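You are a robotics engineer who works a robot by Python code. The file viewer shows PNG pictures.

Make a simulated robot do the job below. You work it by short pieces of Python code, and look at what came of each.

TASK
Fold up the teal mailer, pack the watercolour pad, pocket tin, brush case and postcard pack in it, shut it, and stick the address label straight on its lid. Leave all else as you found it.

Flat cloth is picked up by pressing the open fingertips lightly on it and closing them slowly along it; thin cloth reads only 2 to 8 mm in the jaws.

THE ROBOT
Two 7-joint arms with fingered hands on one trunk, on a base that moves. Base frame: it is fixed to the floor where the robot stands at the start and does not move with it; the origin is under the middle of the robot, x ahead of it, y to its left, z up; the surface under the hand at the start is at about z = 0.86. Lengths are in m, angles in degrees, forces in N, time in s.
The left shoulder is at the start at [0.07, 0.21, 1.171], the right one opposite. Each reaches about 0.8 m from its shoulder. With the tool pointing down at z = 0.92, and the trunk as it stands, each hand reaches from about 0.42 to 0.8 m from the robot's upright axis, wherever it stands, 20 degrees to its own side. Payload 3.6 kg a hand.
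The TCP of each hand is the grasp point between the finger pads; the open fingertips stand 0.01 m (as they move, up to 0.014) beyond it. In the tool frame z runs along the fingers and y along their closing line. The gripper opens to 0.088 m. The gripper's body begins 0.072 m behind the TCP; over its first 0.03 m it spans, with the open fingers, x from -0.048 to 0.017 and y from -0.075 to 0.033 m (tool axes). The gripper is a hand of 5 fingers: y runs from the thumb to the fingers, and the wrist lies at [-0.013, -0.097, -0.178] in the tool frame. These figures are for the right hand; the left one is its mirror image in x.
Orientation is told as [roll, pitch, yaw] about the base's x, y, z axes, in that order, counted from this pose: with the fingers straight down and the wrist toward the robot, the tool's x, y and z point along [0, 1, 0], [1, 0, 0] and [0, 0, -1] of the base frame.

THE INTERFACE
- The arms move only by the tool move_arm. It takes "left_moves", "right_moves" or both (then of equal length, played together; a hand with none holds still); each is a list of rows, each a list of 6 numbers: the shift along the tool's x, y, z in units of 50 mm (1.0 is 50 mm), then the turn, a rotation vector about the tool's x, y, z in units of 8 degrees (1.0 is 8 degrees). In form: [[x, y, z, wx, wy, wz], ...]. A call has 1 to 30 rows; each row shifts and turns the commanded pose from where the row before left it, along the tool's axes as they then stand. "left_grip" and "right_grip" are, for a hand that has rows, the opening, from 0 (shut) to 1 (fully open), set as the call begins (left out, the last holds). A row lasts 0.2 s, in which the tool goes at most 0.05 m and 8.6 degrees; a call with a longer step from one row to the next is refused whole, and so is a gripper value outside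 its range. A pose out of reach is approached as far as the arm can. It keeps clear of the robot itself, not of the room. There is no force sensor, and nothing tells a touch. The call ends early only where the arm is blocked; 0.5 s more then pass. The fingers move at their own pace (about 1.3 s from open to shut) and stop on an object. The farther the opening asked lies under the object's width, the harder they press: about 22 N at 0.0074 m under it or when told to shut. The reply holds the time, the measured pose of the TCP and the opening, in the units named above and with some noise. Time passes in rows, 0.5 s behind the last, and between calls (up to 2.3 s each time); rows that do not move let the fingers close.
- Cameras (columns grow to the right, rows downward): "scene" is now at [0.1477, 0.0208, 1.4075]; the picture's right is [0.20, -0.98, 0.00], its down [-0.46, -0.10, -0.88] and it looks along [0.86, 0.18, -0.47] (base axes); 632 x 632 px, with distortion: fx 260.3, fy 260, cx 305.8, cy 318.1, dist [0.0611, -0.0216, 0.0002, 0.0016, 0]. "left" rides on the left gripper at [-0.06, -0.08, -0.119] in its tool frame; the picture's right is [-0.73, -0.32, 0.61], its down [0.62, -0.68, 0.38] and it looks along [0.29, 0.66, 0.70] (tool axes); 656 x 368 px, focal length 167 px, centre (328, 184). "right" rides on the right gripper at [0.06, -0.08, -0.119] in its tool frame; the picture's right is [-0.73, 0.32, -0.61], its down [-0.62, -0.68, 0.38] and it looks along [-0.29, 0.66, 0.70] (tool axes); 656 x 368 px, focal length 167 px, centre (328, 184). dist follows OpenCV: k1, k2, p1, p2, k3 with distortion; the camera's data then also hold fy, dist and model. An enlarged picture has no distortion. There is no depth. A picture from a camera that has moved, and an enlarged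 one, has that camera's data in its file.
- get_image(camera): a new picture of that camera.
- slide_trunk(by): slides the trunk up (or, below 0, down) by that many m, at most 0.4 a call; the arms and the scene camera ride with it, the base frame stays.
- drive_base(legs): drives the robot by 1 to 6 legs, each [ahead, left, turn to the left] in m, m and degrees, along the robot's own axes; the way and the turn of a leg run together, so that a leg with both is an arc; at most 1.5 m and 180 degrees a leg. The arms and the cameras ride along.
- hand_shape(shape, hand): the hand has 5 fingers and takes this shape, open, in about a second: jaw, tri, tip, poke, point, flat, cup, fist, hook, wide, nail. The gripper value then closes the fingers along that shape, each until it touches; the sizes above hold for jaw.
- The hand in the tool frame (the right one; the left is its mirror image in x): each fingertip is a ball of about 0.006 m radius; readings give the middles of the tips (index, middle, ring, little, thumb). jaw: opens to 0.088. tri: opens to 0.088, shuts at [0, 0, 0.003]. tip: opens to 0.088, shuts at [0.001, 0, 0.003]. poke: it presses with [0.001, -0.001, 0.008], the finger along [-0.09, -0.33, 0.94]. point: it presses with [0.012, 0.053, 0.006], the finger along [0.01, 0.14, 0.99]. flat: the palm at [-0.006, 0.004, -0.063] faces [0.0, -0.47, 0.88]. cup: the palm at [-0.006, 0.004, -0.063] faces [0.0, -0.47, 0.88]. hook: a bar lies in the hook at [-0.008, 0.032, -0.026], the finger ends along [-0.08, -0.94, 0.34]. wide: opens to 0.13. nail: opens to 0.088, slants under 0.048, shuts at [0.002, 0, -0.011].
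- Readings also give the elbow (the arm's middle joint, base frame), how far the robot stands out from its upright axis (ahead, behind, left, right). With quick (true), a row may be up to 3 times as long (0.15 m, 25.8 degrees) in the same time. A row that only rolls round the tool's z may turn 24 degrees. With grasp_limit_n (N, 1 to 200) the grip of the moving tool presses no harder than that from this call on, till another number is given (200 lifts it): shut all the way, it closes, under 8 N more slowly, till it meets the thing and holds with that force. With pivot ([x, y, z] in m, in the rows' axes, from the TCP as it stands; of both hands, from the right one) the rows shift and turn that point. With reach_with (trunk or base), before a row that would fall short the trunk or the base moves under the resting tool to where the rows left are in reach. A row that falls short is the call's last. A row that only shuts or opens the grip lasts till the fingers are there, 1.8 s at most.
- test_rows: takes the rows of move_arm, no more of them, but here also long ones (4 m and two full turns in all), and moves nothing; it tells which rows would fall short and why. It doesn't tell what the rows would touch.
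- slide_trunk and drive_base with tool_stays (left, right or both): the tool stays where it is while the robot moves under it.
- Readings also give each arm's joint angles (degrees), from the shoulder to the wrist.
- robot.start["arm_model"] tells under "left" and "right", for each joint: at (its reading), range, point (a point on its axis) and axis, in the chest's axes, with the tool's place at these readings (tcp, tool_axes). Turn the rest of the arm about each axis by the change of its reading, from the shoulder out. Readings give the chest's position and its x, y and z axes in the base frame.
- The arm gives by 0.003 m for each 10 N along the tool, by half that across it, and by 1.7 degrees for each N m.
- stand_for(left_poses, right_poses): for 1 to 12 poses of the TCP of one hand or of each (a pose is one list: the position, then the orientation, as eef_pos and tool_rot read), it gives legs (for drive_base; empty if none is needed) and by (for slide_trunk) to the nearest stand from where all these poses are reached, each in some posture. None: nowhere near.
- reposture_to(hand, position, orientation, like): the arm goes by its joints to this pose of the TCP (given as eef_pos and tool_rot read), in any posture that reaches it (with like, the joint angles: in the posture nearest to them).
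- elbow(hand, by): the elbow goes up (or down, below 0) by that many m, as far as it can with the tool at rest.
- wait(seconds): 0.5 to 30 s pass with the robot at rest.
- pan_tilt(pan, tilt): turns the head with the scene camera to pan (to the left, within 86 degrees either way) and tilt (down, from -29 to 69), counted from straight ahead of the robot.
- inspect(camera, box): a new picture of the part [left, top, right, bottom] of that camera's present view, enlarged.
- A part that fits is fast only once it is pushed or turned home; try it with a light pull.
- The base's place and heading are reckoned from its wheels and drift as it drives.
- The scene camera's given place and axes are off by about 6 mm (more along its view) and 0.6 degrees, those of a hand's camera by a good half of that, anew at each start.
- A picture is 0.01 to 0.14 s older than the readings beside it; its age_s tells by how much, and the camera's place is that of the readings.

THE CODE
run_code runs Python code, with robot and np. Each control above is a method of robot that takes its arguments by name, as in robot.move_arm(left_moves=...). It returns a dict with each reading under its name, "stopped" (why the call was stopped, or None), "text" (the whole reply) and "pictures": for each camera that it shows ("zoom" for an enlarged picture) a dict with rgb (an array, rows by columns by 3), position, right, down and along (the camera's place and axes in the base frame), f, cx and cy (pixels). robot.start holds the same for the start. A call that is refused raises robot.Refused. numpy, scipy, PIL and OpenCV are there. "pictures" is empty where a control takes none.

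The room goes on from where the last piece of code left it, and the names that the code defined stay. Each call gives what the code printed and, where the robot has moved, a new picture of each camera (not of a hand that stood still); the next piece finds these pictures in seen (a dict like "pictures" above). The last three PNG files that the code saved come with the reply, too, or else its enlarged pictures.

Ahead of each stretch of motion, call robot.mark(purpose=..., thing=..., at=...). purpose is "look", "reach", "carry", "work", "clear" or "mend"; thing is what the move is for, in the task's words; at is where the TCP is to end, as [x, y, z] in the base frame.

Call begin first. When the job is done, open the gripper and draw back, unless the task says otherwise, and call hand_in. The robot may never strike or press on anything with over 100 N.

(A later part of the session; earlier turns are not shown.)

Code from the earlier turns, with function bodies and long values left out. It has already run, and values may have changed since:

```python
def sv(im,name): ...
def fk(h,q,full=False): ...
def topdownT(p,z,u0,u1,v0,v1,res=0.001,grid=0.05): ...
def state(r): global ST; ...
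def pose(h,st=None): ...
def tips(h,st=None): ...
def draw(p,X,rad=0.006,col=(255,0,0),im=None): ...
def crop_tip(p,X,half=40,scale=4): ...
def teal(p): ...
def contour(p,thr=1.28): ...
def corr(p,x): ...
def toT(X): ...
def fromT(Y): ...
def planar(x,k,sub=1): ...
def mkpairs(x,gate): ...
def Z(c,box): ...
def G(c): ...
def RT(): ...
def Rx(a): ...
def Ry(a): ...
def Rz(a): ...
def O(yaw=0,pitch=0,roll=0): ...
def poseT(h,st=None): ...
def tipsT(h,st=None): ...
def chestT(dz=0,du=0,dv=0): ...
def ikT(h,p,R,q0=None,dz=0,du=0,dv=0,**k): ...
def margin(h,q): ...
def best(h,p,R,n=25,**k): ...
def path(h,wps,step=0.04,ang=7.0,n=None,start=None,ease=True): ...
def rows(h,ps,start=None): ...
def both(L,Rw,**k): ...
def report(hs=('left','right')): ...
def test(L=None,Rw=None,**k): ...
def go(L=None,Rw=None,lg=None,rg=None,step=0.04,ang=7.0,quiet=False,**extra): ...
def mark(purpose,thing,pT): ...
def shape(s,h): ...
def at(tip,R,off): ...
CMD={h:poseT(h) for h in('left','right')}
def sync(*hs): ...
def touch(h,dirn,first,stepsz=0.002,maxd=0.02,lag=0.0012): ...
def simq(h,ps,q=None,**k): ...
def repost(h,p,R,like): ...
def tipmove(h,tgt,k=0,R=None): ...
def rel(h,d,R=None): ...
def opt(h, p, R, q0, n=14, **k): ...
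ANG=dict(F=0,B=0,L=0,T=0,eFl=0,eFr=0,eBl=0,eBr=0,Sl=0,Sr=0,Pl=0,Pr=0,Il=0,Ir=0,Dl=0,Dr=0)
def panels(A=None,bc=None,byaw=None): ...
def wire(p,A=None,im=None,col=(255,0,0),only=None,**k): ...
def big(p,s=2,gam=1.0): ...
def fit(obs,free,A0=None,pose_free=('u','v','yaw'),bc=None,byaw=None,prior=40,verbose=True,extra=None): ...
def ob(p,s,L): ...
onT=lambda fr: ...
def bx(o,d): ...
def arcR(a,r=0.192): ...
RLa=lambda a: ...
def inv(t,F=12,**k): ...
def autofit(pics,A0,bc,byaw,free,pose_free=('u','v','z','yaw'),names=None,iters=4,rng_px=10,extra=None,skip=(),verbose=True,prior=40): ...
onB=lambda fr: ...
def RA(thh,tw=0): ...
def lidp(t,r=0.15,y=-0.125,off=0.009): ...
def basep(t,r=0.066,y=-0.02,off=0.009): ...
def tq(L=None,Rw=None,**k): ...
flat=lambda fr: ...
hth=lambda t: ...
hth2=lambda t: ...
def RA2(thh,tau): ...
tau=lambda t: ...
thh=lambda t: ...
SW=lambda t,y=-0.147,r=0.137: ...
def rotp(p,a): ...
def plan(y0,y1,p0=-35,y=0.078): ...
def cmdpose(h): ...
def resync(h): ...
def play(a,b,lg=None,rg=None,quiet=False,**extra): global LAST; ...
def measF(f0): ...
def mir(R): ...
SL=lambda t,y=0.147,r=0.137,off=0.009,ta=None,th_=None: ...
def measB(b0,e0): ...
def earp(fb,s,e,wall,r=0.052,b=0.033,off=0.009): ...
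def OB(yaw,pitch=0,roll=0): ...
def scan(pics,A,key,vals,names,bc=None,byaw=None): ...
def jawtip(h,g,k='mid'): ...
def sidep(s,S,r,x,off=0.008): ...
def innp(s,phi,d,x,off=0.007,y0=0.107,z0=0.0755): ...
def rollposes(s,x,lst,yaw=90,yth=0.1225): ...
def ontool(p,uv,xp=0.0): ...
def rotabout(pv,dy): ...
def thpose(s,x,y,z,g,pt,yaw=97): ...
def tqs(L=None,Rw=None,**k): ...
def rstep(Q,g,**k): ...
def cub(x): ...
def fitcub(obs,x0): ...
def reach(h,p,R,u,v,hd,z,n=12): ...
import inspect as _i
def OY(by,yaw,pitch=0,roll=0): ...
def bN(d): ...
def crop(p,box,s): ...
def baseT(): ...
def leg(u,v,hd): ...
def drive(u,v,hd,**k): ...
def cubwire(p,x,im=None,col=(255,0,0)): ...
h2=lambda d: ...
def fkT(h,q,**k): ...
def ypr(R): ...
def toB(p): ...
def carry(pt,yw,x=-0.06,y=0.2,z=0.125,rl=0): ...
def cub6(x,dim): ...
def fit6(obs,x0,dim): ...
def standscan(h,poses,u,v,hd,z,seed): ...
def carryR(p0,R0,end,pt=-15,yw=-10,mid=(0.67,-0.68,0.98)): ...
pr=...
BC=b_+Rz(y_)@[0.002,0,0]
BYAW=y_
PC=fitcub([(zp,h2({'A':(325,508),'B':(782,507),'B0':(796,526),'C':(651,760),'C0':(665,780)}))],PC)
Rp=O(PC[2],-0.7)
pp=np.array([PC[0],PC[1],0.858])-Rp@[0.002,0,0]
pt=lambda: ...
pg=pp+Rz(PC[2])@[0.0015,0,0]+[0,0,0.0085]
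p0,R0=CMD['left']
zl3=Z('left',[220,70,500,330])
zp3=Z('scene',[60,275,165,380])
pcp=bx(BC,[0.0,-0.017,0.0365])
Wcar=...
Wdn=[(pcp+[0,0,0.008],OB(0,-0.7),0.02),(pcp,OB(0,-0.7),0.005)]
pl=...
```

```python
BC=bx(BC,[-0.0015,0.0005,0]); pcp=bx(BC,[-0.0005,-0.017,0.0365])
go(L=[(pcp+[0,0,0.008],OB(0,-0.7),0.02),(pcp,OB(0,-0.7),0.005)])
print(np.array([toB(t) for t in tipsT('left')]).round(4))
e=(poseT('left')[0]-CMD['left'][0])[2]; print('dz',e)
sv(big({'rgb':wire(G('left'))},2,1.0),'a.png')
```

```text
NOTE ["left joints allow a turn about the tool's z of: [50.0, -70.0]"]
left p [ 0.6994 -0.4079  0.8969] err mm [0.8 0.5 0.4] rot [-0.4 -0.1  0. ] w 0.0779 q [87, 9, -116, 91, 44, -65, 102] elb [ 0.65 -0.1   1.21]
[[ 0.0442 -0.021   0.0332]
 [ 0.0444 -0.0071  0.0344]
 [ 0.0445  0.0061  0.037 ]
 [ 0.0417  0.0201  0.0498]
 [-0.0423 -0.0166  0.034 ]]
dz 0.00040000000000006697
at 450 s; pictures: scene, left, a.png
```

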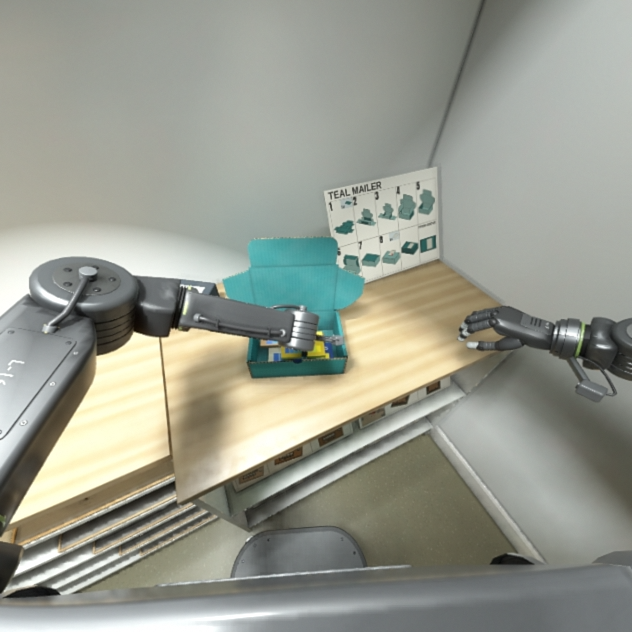

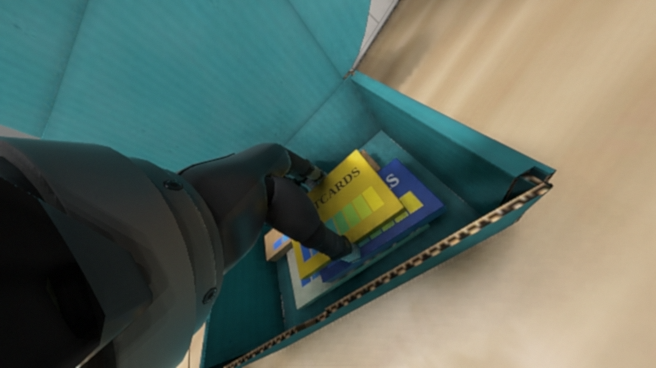

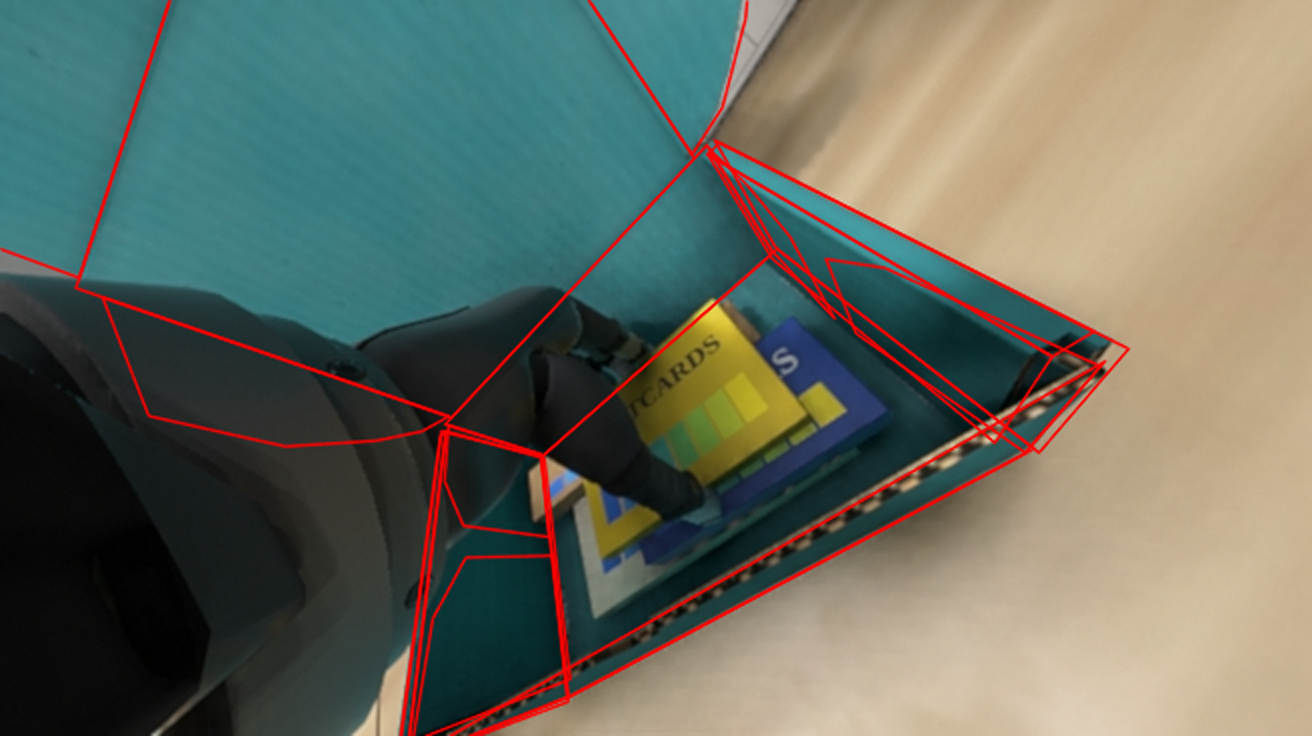

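```python
p0,R0=CMD['left']
mark('clear','postcard pack',bx(BC,[-0.01,0,0.12]))
play([(p0-[0,0,0.0005],R0)]*2,None,lg=0.69)
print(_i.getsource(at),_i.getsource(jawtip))
def lidfr(phi):
    a=np.radians(phi); b=np.radians(ANG['B'])
    H=np.array([0.072+0.075*np.cos(b),0,0.075*np.sin(b)]); return H,np.array([-np.sin(a),0,np.cos(a)]),np.array([-np.cos(a),0,-np.sin(a)])
def flapP(s,phi,th,sig,r,off=0.009):
    H,d,n=lidfr(phi); t=np.radians(th); Y=np.array([0,s,0.]); f=Y*np.cos(t)+n*np.sin(t); m=Y*np.sin(t)-n*np.cos(t)
    return H+sig*d+0.103*Y+r*f+off*m
def tuckP(phi,th,r,y,off=0.009):
    H,d,n=lidfr(phi); a=np.radians(phi+th); return H+0.139*d+r*np.array([-np.sin(a),0,np.cos(a)])+off*np.array([np.cos(a),0,np.sin(a)])+[0,y,0]
IDX={'left':np.array([-0.005,0.006,0.003]),'right':np.array([0.005,0.006,0.003])}
def tp(h,b,R): return (bx(BC,b)-R@IDX[h],R)
RL_=OB(-70,-45); RR_=OB(70,-45)
st=[(-5,0,0.055),(5,25,0.052),(12,50,0.046),(18,75,0.04),(20,92,0.037),(35,92,0.034),(52,92,0.03)]
WL0=[(p0+[0,0,0.015],R0,0.01),(bx(BC,[-0.01,-0.01,0.11]),R0,0.035),(bx(BC,[-0.03,0.14,0.16]),OB(-30,-22)),tp('left',[0.04,0.215,0.17],OB(-62,-42)),tp('left',[0.10,0.20,0.168],RL_),tp('left',[0.108,0.16,0.165],RL_)+(0.02,)]
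WR0=[tp('right',[0.04,-0.225,0.17],OB(68,-42)),tp('right',[0.095,-0.20,0.168],RR_),tp('right',[0.10,-0.16,0.165],RR_)+(0.02,)]
WL1=[tp('left',flapP(1,a,b,0.09,r),RL_) for a,b,r in st[1:]]; WR1=[tp('right',flapP(-1,a,b,0.09,r),RR_) for a,b,r in st[1:]]
resync('right'); report(['right'])
tq(L=WL0+WL1); tq(Rw=WR0+WR1)
```

```text
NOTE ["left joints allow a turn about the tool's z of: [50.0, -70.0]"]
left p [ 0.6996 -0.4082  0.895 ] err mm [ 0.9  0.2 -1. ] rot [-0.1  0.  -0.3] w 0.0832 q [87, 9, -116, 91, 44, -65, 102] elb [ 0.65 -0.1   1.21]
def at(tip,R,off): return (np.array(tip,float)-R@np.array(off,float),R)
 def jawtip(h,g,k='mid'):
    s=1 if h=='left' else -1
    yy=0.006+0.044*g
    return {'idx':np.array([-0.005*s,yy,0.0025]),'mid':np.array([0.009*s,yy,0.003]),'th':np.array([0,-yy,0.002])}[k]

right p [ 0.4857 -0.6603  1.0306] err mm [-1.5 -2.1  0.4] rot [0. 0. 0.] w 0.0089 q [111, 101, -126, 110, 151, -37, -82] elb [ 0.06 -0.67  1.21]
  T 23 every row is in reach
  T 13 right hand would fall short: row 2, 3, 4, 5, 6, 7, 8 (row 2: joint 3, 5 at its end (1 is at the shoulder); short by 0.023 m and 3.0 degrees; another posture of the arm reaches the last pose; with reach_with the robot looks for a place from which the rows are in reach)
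at 453 s; pictures: scene, left
```

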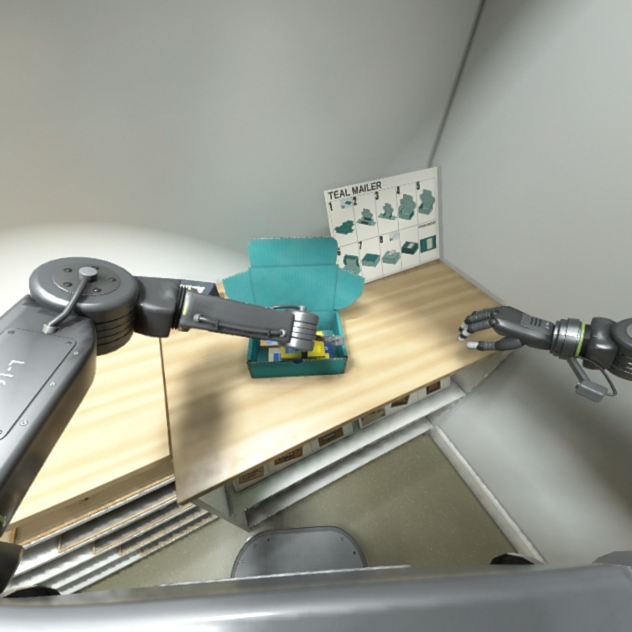

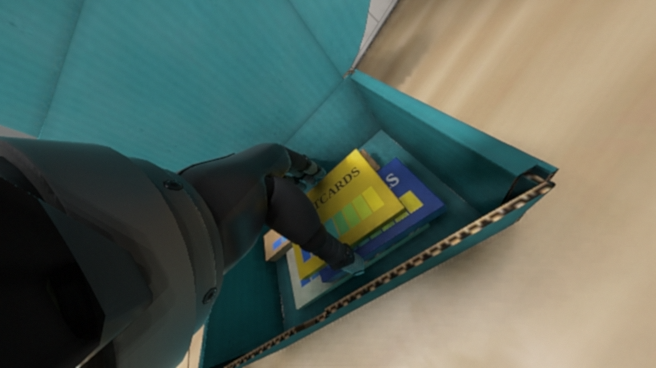

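```python
def Rpath(yw,pt,pt0=None):
    R=OB(yw,pt); Ra=OB(yw-2,pt if pt0 is None else pt0)
    W0=[tp('right',[0.04,-0.225,0.17],Ra),tp('right',[0.095,-0.20,0.168],R),tp('right',[0.10,-0.16,0.165],R)+(0.02,)]
    return W0,[tp('right',flapP(-1,a,b,0.09,r),R) for a,b,r in st[1:]]
for yw in (50,60,70):
    for pt in (-25,-35,-45,-55):
        a,b=Rpath(yw,pt); ok,r=tqs(Rw=a+b); print(yw,pt,ok,'' if ok else r['text'][29:120])
```

```text
50 -25 True 
50 -35 True 
50 -45 False row 2, 3, 4, 5, 6, 7, 8 (row 2: joint 3, 5 at its end (1 is at the shoulder); short by 0.01
50 -55 False row 2, 3, 4, 5, 6, 7, 8 (row 2: joint 3, 5 at its end (1 is at the shoulder); short by 0.02
60 -25 True 
60 -35 True 
60 -45 False row 2, 3, 4, 5, 6, 7, 8 (row 2: joint 3, 5 at its end (1 is at the shoulder); short by 0.02
60 -55 False row 2, 3, 4, 5, 6, 7, 8 (row 2: joint 3, 5 at its end (1 is at the shoulder); short by 0.02
70 -25 True 
70 -35 True 
70 -45 False row 2, 3, 4, 5, 6, 7, 8 (row 2: joint 3, 5 at its end (1 is at the shoulder); short by 0.02
70 -55 False row 2, 3, 4, 5, 6, 7, 8 (row 2: joint 3, 5 at its end (1 is at the shoulder); short by 0.03
at 456 s; pictures: scene
```

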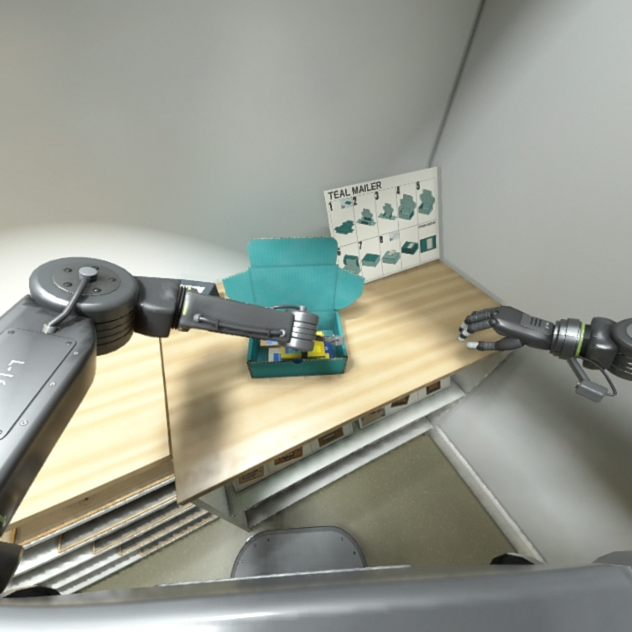

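```python
IDX={'left':np.array([-0.005,0.028,0.003]),'right':np.array([0.005,0.028,0.003])}
p0,R0=CMD['left']
RL_=OB(-68,-36); RR_=OB(68,-35)
WLa=[(p0+[0,0,0.015],R0,0.01),(bx(BC,[-0.01,-0.01,0.11]),R0,0.035)]
WL0=[(bx(BC,[-0.03,0.13,0.15]),OB(-30,-20)),tp('left',[0.035,0.21,0.17],OB(-60,-34)),tp('left',[0.095,0.195,0.168],RL_),tp('left',[0.104,0.16,0.165],RL_)+(0.02,)]
WR0=[tp('right',[0.035,-0.22,0.17],OB(66,-34)),tp('right',[0.09,-0.195,0.168],RR_),tp('right',[0.096,-0.16,0.165],RR_)+(0.02,)]
WL1=[tp('left',flapP(1,a,b,0.09,r),RL_) for a,b,r in st[1:]]; WR1=[tp('right',flapP(-1,a,b,0.09,r),RR_) for a,b,r in st[1:]]
if tq(L=WLa+WL0+WL1) and tq(Rw=WR0+WR1):
    go(L=WLa,quiet=True)
    zq=G('left')
    mark('reach','teal mailer',WL0[-1][0])
    go(L=WL0,Rw=WR0,lg=0.34,rg=0.5,grasp_limit_n=200)
    for h in('left','right'): print(np.array([toB(t) for t in tipsT(h)]).round(4))
    zb=Z('scene',[195,215,395,415]); sv(wire(zb),'a.png')
```

```text
T 22 every row is in reach
  T 13 every row is in reach
NOTE ["left joints allow a turn about the tool's z of: [50.0, -70.0]"]
NOTE ["left joints allow a turn about the tool's z of: [30.0, -190.0]", "right joints allow a turn about the tool's z of: [40.0, -20.0]"]
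left p [ 0.8657 -0.2564  1.0109] err mm [ 0.3  0.9 -0.1] rot [ 0.  -0.  -0.3] w 0.0443 q [88, 42, -117, 62, 13, 47, 71] elb [0.65 0.07 1.22]
right p [ 0.7233 -0.5983  1.0123] err mm [ 0.3 -0.2  0.9] rot [-0.3  0.  -0.3] w 0.0436 q [61, 46, -62, 62, 141, -56, -83] elb [ 0.32 -0.66  1.13]
[[0.1031 0.1614 0.1648]
 [0.1167 0.1664 0.1648]
 [0.1297 0.172  0.1676]
 [0.1395 0.1813 0.1774]
 [0.0916 0.2065 0.1323]]
[[ 0.0961 -0.1602  0.1657]
 [ 0.109  -0.1654  0.1652]
 [ 0.1218 -0.1715  0.1682]
 [ 0.1315 -0.1798  0.1773]
 [ 0.0826 -0.206   0.1342]]
at 465 s; pictures: scene, right, left, a.png
```

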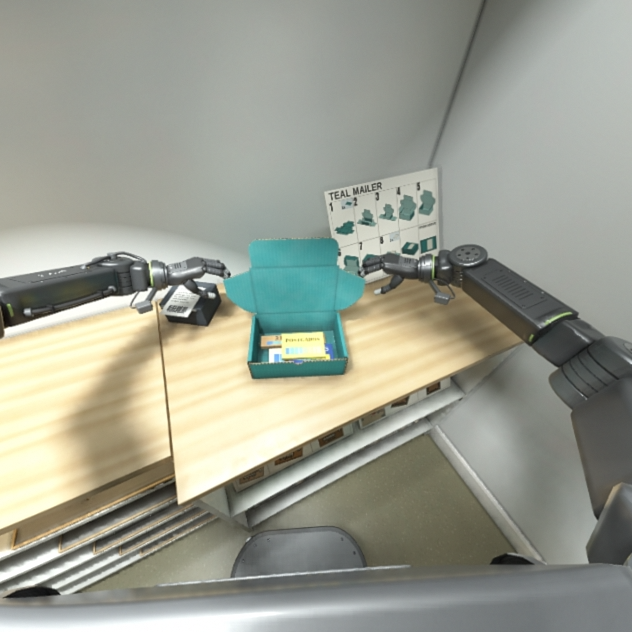

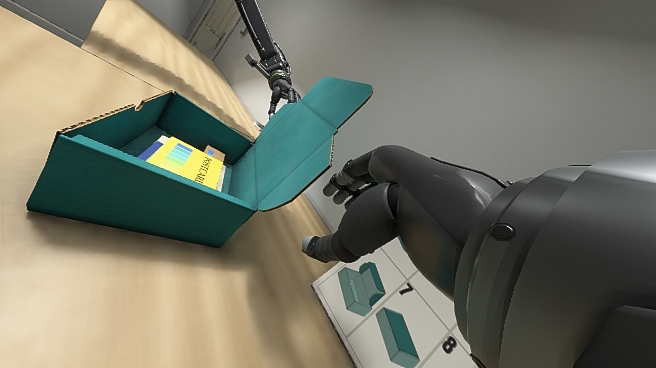

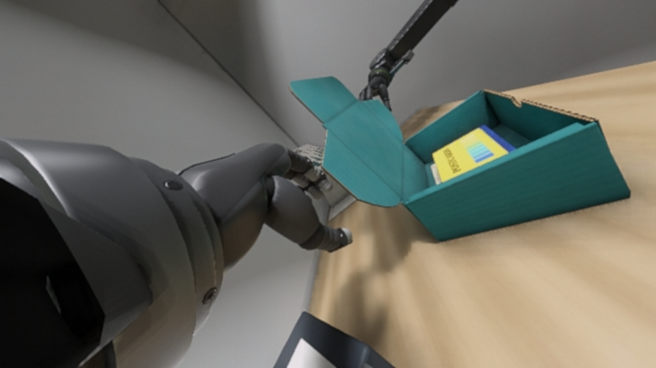

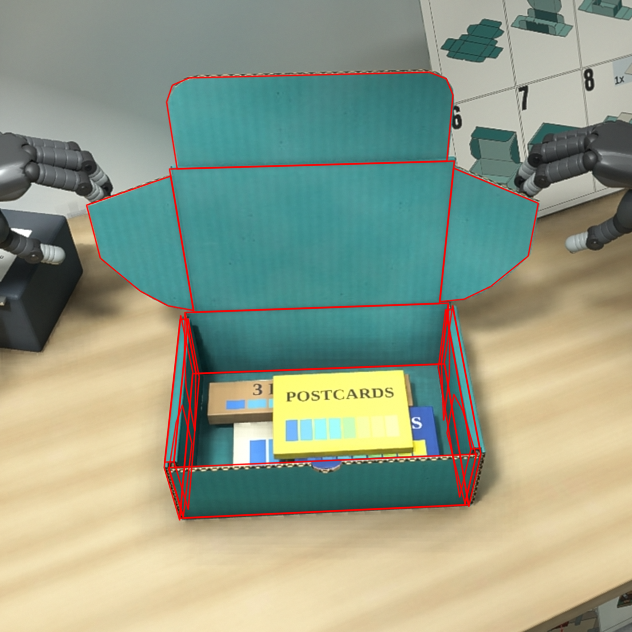

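```python
def look(free=('L','T','Dl','Dr'),A0=None,pose_free=('u','v','yaw'),rng=14,box=[205,215,385,395],show=True):
    global zb,pl,pr
    zb=Z('scene',box); pl=G('left'); pr=G('right')
    A,b,y=autofit([zb,pl,pr],{**ANG,**(A0 or {})},BC,BYAW,list(free),pose_free=pose_free,rng_px=rng,iters=7)
    if show:
        sv(wire(zb,A,bc=b,byaw=y),'a.png'); sv(np.vstack([wire(pl,A,bc=b,byaw=y),wire(pr,A,bc=b,byaw=y)]),'b.png')
    return A,b,y
mark('work','teal mailer',WL1[-1][0])
WLs=[tp('left',flapP(1,-5,0,0.09,0.053),RL_)]+WL1[:2]; WRs=[tp('right',flapP(-1,-5,8,0.09,0.053),RR_)]+WR1[:2]
go(L=WLs,Rw=WRs,step=0.012)
A_,b_,y_=look(A0=dict(L=16,Dl=50,Dr=50))
```

```text
NOTE ["left joints allow a turn about the tool's z of: [80.0, -240.0]", "right joints allow a turn about the tool's z of: [30.0, -50.0]"]
left p [ 0.7903 -0.2491  1.0013] err mm [ 1.6  0.1 -1.4] rot [0.2 0.1 0.1] w 0.0444 q [89, 54, -116, 88, 11, 33, 66] elb [0.63 0.13 1.23]
right p [ 0.6689 -0.5551  1.0044] err mm [ 0.2 -0.4  1.3] rot [-0.1  0.  -0.2] w 0.0439 q [54, 57, -63, 86, 141, -43, -79] elb [ 0.26 -0.69  1.14]
{'L': 20.5, 'T': -7.6, 'Dl': 46.7, 'Dr': 39.9} [ 0.7099 -0.3894  0.86  ] -20.83 n 337 med 2.08
at 468 s; pictures: scene, right, left, a.png, b.png
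```

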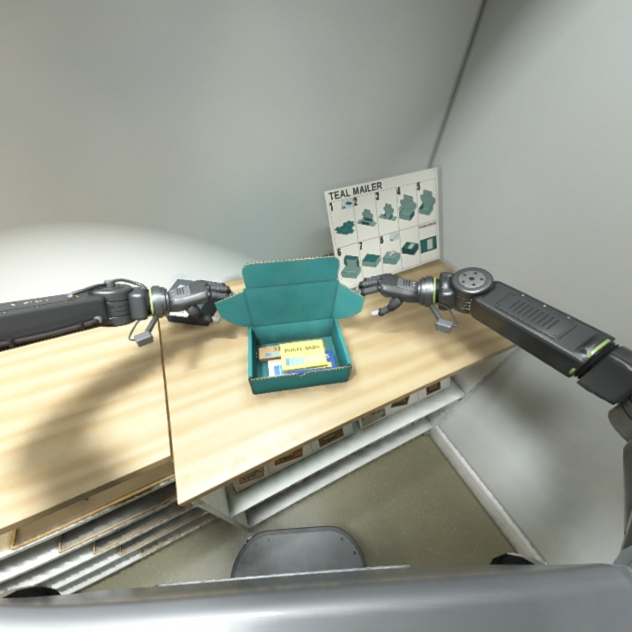

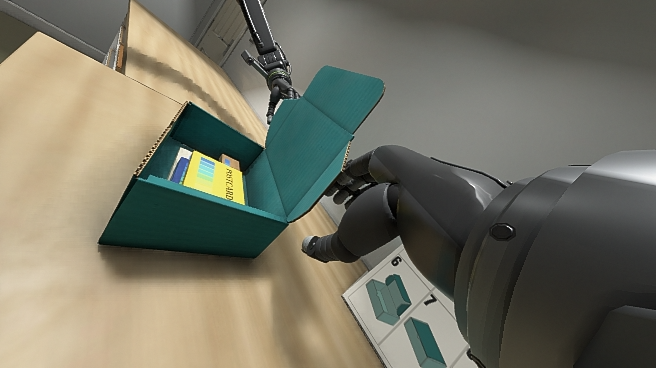

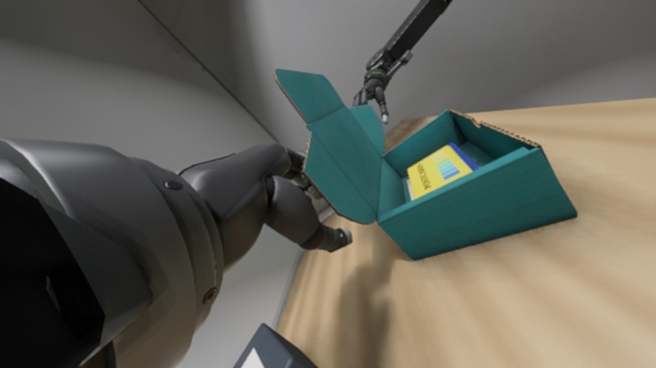

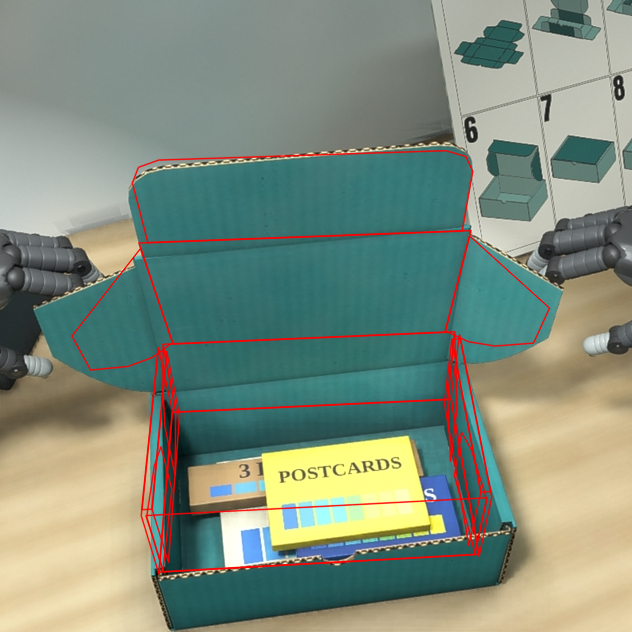

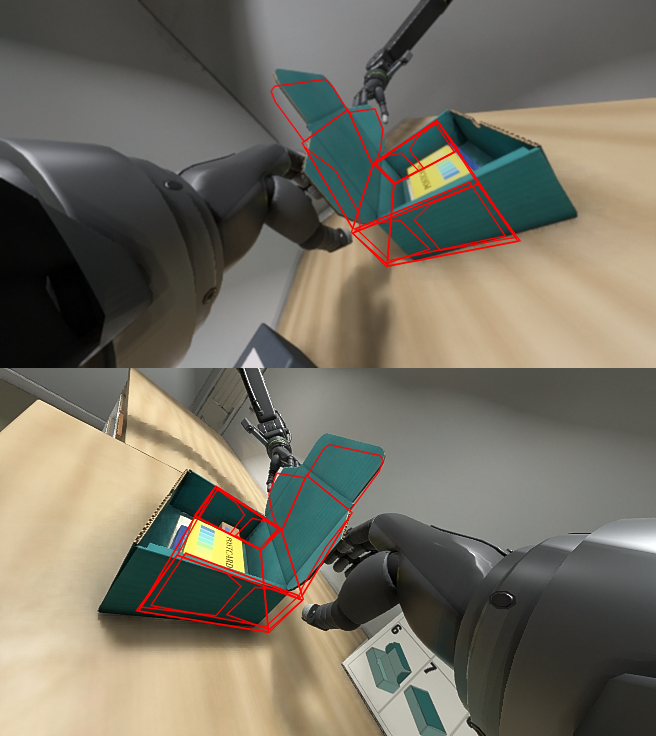

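```python
zb=Z('scene',[200,225,400,425]); pl=G('left'); pr=G('right')
A_,b_,y_=autofit([zb,pl,pr],{**ANG,'L':6,'Dl':12,'Dr':24},bx(BC,[-0.043,-0.002,0]),BYAW+2,['B','L','T','Dl','Dr'],pose_free=('u','v','yaw'),rng_px=14,iters=8)
sv(wire(zb,A_,bc=b_,byaw=y_),'a.png'); sv(np.vstack([wire(pl,A_,bc=b_,byaw=y_),wire(pr,A_,bc=b_,byaw=y_)]),'b.png'); print(toB(b_))
for h in('left','right'): print(np.array([Rz(-y_)@(t-b_) for t in tipsT(h)]).round(4))
```

```text
{'B': 88.4, 'L': 8.2, 'T': -0.2, 'Dl': 4.5, 'Dr': 32.1} [ 0.6773 -0.3808  0.86  ] -15.92 n 703 med 1.72
[-0.0305  0.0008  0.    ]
[[0.0732 0.1326 0.1548]
 [0.0881 0.1371 0.1551]
 [0.1016 0.1415 0.1579]
 [0.1121 0.1499 0.1677]
 [0.0666 0.1793 0.1227]]
[[ 0.0464 -0.1458  0.1579]
 [ 0.0588 -0.1522  0.1574]
 [ 0.0709 -0.1595  0.1603]
 [ 0.0798 -0.1687  0.1694]
 [ 0.0286 -0.1901  0.1262]]
at 468 s; pictures: a.png, b.png
```

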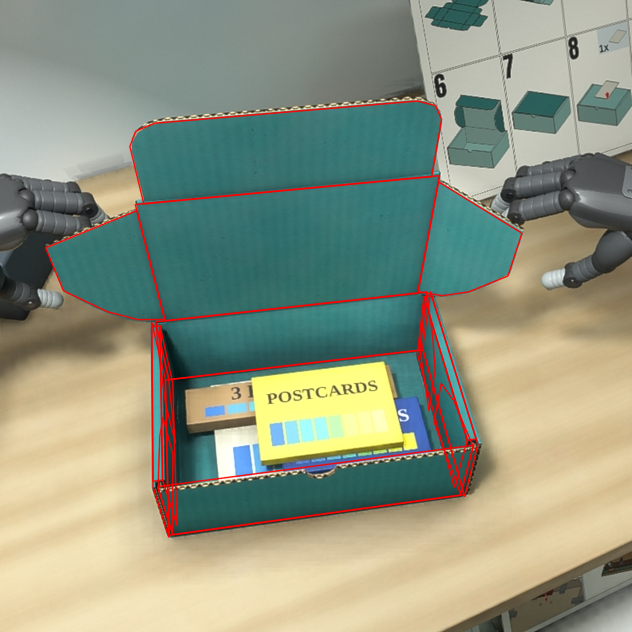

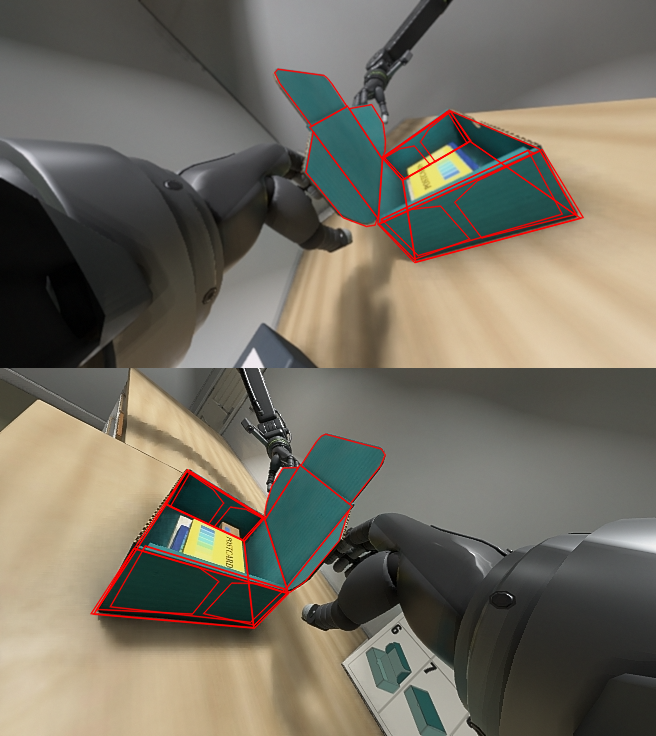

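```python
BC=b_.copy(); BYAW=y_; ANG.update(A_)
def idx(h,g): return np.array([0.005 if h=='right' else -0.005,0.006+0.044*g,0.003])
def tpg(h,b,R,g): return (bx(BC,b)-R@idx(h,g),R)
def sq(yw,pt,g=0.8):
    RL=OB(-yw,pt); RR=OB(yw,pt)
    L0=[tpg('left',[0.084,0.152,0.155],OB(-(yw+70)/2,(pt-36)/2),(g+0.5)/2+0.1),tpg('left',[0.083,0.168,0.155],RL,g)]
    R0=[tpg('right',[0.059,-0.156,0.157],OB((yw+62)/2,(pt-35)/2),(g+0.5)/2+0.1),tpg('right',[0.061,-0.164,0.156],RR,g)]
    pts=[(0.058,0.155,0.155),(0.042,0.143,0.155),(0.033,0.132,0.155),(0.028,0.120,0.154),(0.025,0.1073,0.153)]
    low=[flapP(1,a,95,0.082,0.042,0.008) for a in (20,35,47)]
    L1=[tpg('left',p,RL,g) for p in pts]+[tpg('left',p,OB(-yw,pt+k*5+5),g) for k,p in enumerate(low)]
    R1=[tpg('right',np.array(p)*[1,-1,1],RR,g) for p in pts]+[tpg('right',p*[1,-1,1],OB(yw,pt+k*5+5),g) for k,p in enumerate(low)]
    return L0,R0,L1,R1
for yw in (25,32,40):
    for pt in (-50,-60,-68):
        L0,R0_,L1,R1=sq(yw,pt); a,ra=tqs(L=L0+L1); b,rb=tqs(Rw=R0_+R1); print(yw,pt,a,b,'' if a else ra['text'][28:110],'' if b else rb['text'][29:110])
```

```text
25 -50 True True  
25 -60 True True  
25 -68 True True  
32 -50 True True  
32 -60 True True  
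32 -68 True True  
40 -50 True True  
40 -60 True True  
40 -68 True True
at 468 s; pictures: scene
```

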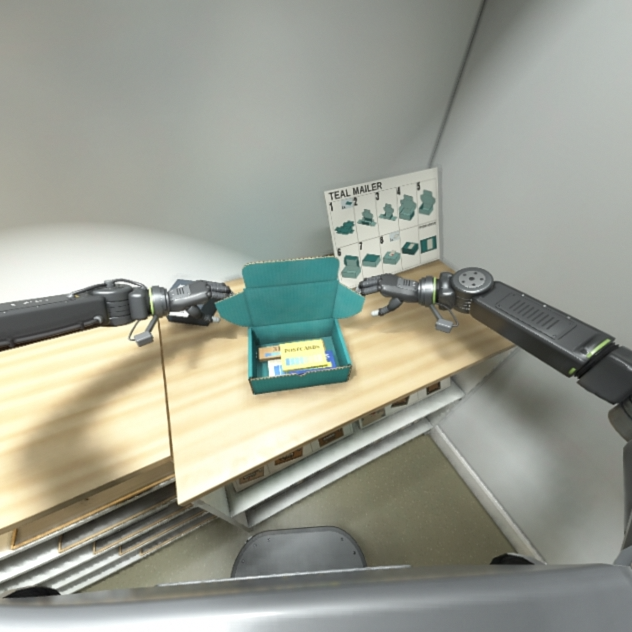

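```python
L0,R0_,L1,R1=sq(33,-62)
mark('mend','teal mailer',L0[-1][0])
go(L=L0,Rw=R0_,lg=0.54,rg=0.8,step=0.015,ang=6)
for h in('left','right'): print(np.array([toB(t) for t in tipsT(h)]).round(4))
A_,b_,y_=look(free=('B','L','T','Dl','Dr'),A0=dict(Dr=25),box=[200,225,400,425]); print(toB(b_))
```

```text
NOTE ["left joints allow a turn about the tool's z of: [260.0, -30.0]", "right joints allow a turn about the tool's z of: [70.0, -300.0]"]
left p [ 0.7921 -0.2225  0.9783] err mm [-0.4 -0.3 -1.7] rot [ 0.1  0.2 -0. ] w 0.0696 q [5, 42, -26, 106, 54, 10, -15] elb [0.47 0.15 1.  ]
right p [ 0.6703 -0.5662  0.9809] err mm [-1.1  0.3 -0.1] rot [0.  0.1 0.1] w 0.0705 q [7, 35, -13, 95, 138, -25, -100] elb [ 0.19 -0.58  0.99]
[[0.0827 0.1676 0.1528]
 [0.0902 0.1789 0.1533]
 [0.0963 0.1924 0.1545]
 [0.0925 0.2083 0.1591]
 [0.051  0.193  0.0805]]
[[ 0.0589 -0.1639  0.1556]
 [ 0.0675 -0.1758  0.156 ]
 [ 0.0729 -0.1894  0.1569]
 [ 0.0709 -0.2061  0.1629]
 [ 0.0295 -0.19    0.0824]]
{'B': 85.9, 'L': 7.5, 'T': -1.4, 'Dl': 3.8, 'Dr': 20.9} [ 0.6761 -0.3802  0.86  ] -15.7 n 389 med 1.01
[-0.0013  0.0003  0.    ]
at 470 s; pictures: scene, right, left, a.png, b.png
```

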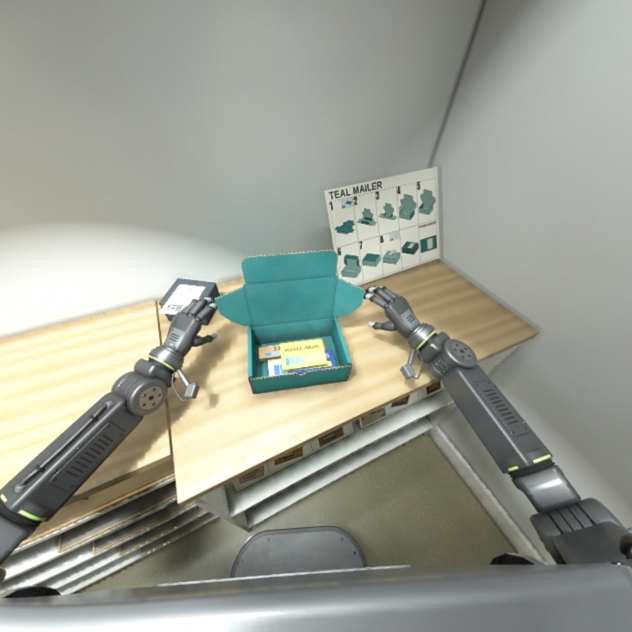

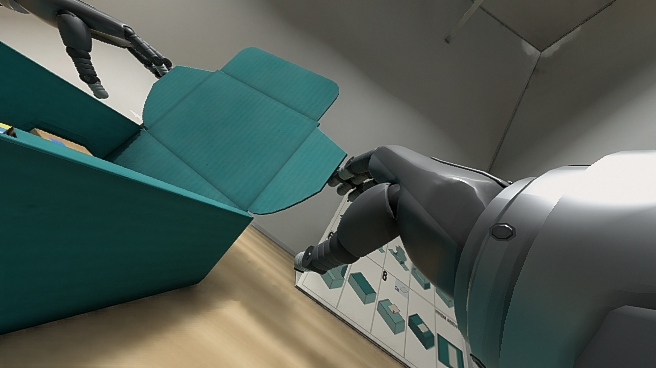

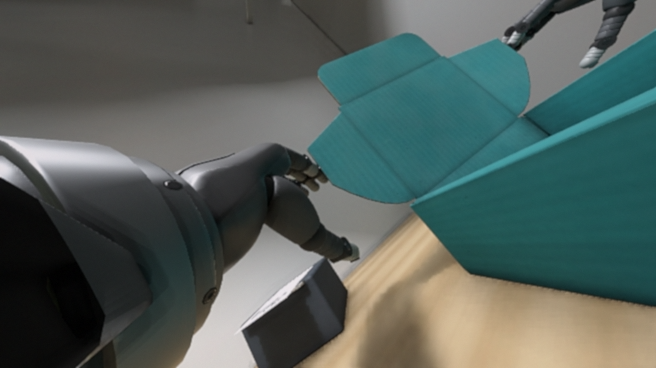

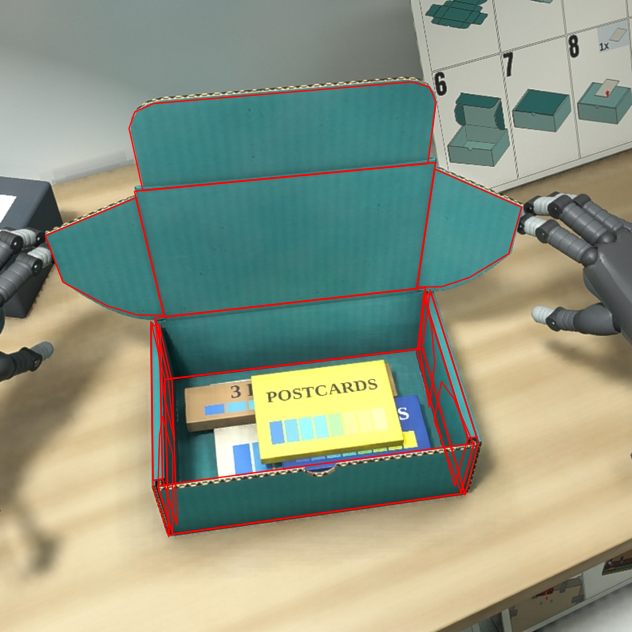

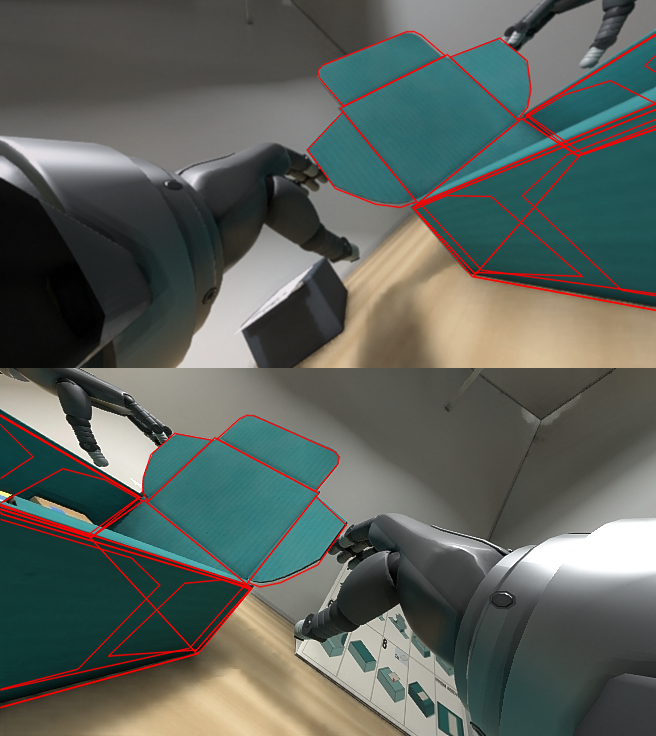

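```python
ANG.update(A_)
RL=OB(-33,-62); RR=OB(33,-62); up=np.array([0,0,0.0015])
Ls=[(0.081,0.163,0.155),(0.068,0.157,0.155),(0.047,0.143,0.155)]; Rs=[(0.067,-0.161,0.155),(0.060,-0.154,0.155),(0.045,-0.142,0.155)]
mark('work','teal mailer',bx(BC,[0.025,0.107,0.15]))
go(L=[tpg('left',np.array(p)+up,RL,0.8) for p in Ls],Rw=[tpg('right',p,RR,0.8) for p in Rs],step=0.007)
for h in('left','right'): print(np.array([toB(t) for t in tipsT(h)])[[0,1,4]].round(4))
A_,b_,y_=look(free=('B','L','T','Dl','Dr'),A0=dict(Dl=35,Dr=50),box=[200,225,400,425],rng=18); print(toB(b_))
```

```text
NOTE ["left joints allow a turn about the tool's z of: [250.0, -30.0]", "right joints allow a turn about the tool's z of: [80.0, -300.0]"]
left p [ 0.7525 -0.2353  0.9793] err mm [ 1.5  1.1 -2.2] rot [-0.1  0.3  0.2] w 0.0702 q [-3, 35, -20, 113, 52, 4, -20] elb [0.43 0.14 0.97]
right p [ 0.6624 -0.54    0.9806] err mm [0.3 1.  0.6] rot [0.2 0.2 0.3] w 0.0723 q [4, 34, -14, 100, 138, -22, -101] elb [ 0.18 -0.57  0.98]
[[0.0483 0.144  0.1542]
 [0.0557 0.156  0.1543]
 [0.0164 0.1696 0.0815]]
[[ 0.0464 -0.1409  0.1549]
 [ 0.0526 -0.1528  0.1557]
 [ 0.0146 -0.1669  0.0821]]
{'B': 86.6, 'L': 6.9, 'T': 0.1, 'Dl': 12.6, 'Dr': 65.4} [ 0.6569 -0.3974  0.86  ] -11.19 n 403 med 1.4
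[-0.015  -0.0215  0.    ]
at 472 s; pictures: scene, right, left, a.png, b.png
```

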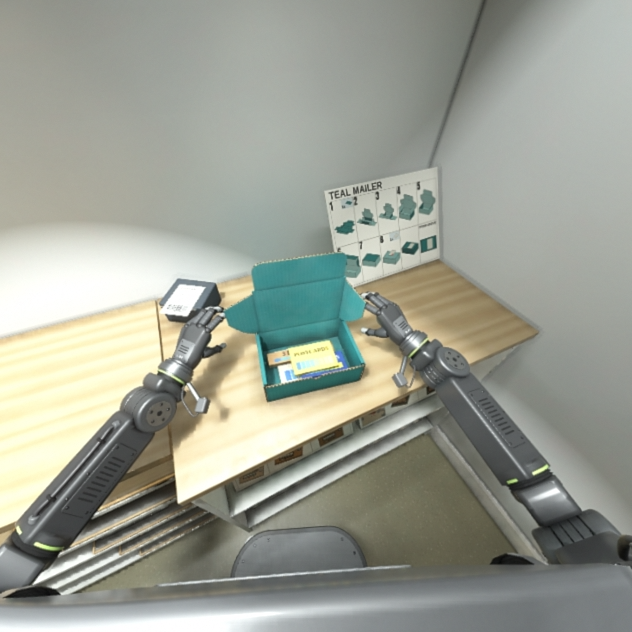

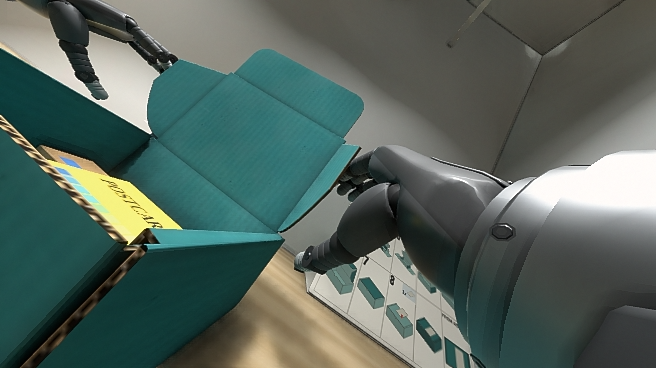

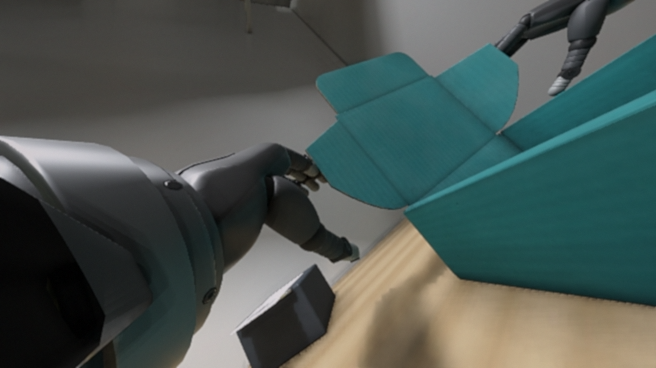

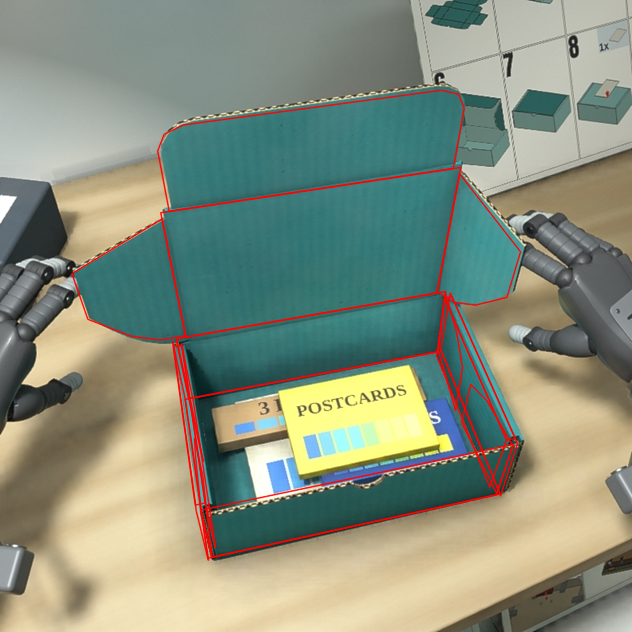

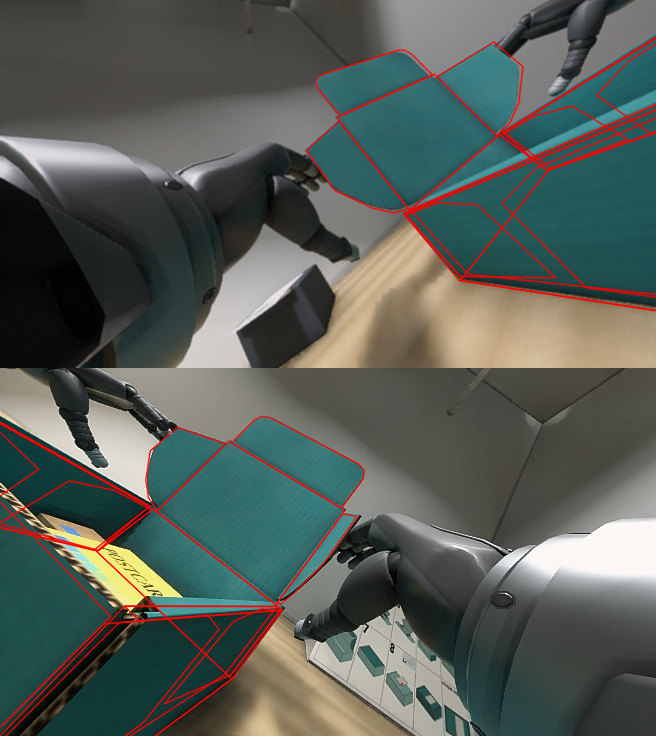

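```python
A_,b_,y_=autofit([zb,pl,pr],{**A_,'B':86,'Dr':62},b_+[0,-0.003,0],y_,['L','T','Dl','Dr'],pose_free=('u','v','yaw'),rng_px=6,iters=5)
BC=b_.copy(); BYAW=y_; ANG.update(A_)
tl=toB(tipsT('left')[0]); tr=toB(tipsT('right')[0]); print(tl,tr)
cl=toB(CMD['left'][0]+CMD['left'][1]@idx('left',0.8)); cr=toB(CMD['right'][0]+CMD['right'][1]@idx('right',0.8)); print(cl,cr)
RL=OB(-32,-62); RR=OB(28,-62)
Lw=[tpg('left',cl+[-0.004,-0.003,0],OB(-36,-62),1.0),tpg('left',cl+[-0.016,-0.014,0],OB(-34,-62),1.0),tpg('left',cl+[-0.028,-0.030,0],RL,1.0)]
Rw=[tpg('right',cr,RR,1.0),tpg('right',cr+[0,0.001,0],RR,1.0),tpg('right',cr+[0,0.002,0],RR,1.0)]
aL=[Lw[0]]+path('left',Lw[1:],step=0.006,start=Lw[0]); aR=[Rw[0]]+path('right',Rw[1:],n=len(aL)-1,start=Rw[0])
play(aL,aR,lg=0.68,rg=1.0)
for h in('left','right'): print(np.array([toB(t) for t in tipsT(h)])[[0,1,4]].round(4))
A_,b_,y_=look(free=('L','T','Dl','Dr'),A0=dict(Dl=50,Dr=70),box=[205,225,405,425],rng=20); print(toB(b_))
```

```text
{'L': 7.4, 'T': 0.2, 'Dl': 11.9, 'Dr': 63.6} [ 0.6562 -0.3997  0.86  ] -10.54 n 440 med 1.34
[0.0788 0.1612 0.1542] [ 0.0503 -0.1222  0.1549]
[0.0775 0.1604 0.1565] [ 0.0488 -0.1232  0.155 ]
NOTE ["left joints allow a turn about the tool's z of: [120.0, -20.0]", "right joints allow a turn about the tool's z of: [80.0, -300.0]"]
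left p [ 0.7133 -0.258   0.9741] err mm [0.4 1.3 0.3] rot [-0.3 -0.1 -0.3] w 0.0887 q [-12, 16, -14, 118, 43, -3, -30] elb [0.35 0.08 0.94]
right p [ 0.6566 -0.5438  0.9739] err mm [-1.9 -3.5  1.6] rot [ 0.3 -0.1 -0.4] w 0.0854 q [3, 33, -12, 100, 138, -23, -102] elb [ 0.18 -0.57  0.98]
[[0.0481 0.132  0.158 ]
 [0.0573 0.1435 0.1569]
 [0.0111 0.162  0.0694]]
[[ 0.047  -0.1283  0.1568]
 [ 0.0534 -0.1381  0.1564]
 [ 0.0069 -0.152   0.069 ]]
{'L': 16.2, 'T': -0.1, 'Dl': 60.0, 'Dr': 77.8} [ 0.6605 -0.4197  0.86  ] -8.83 n 313 med 1.2
[ 0.0078 -0.0188  0.    ]
at 475 s; pictures: scene, right, left, a.png, b.png
```

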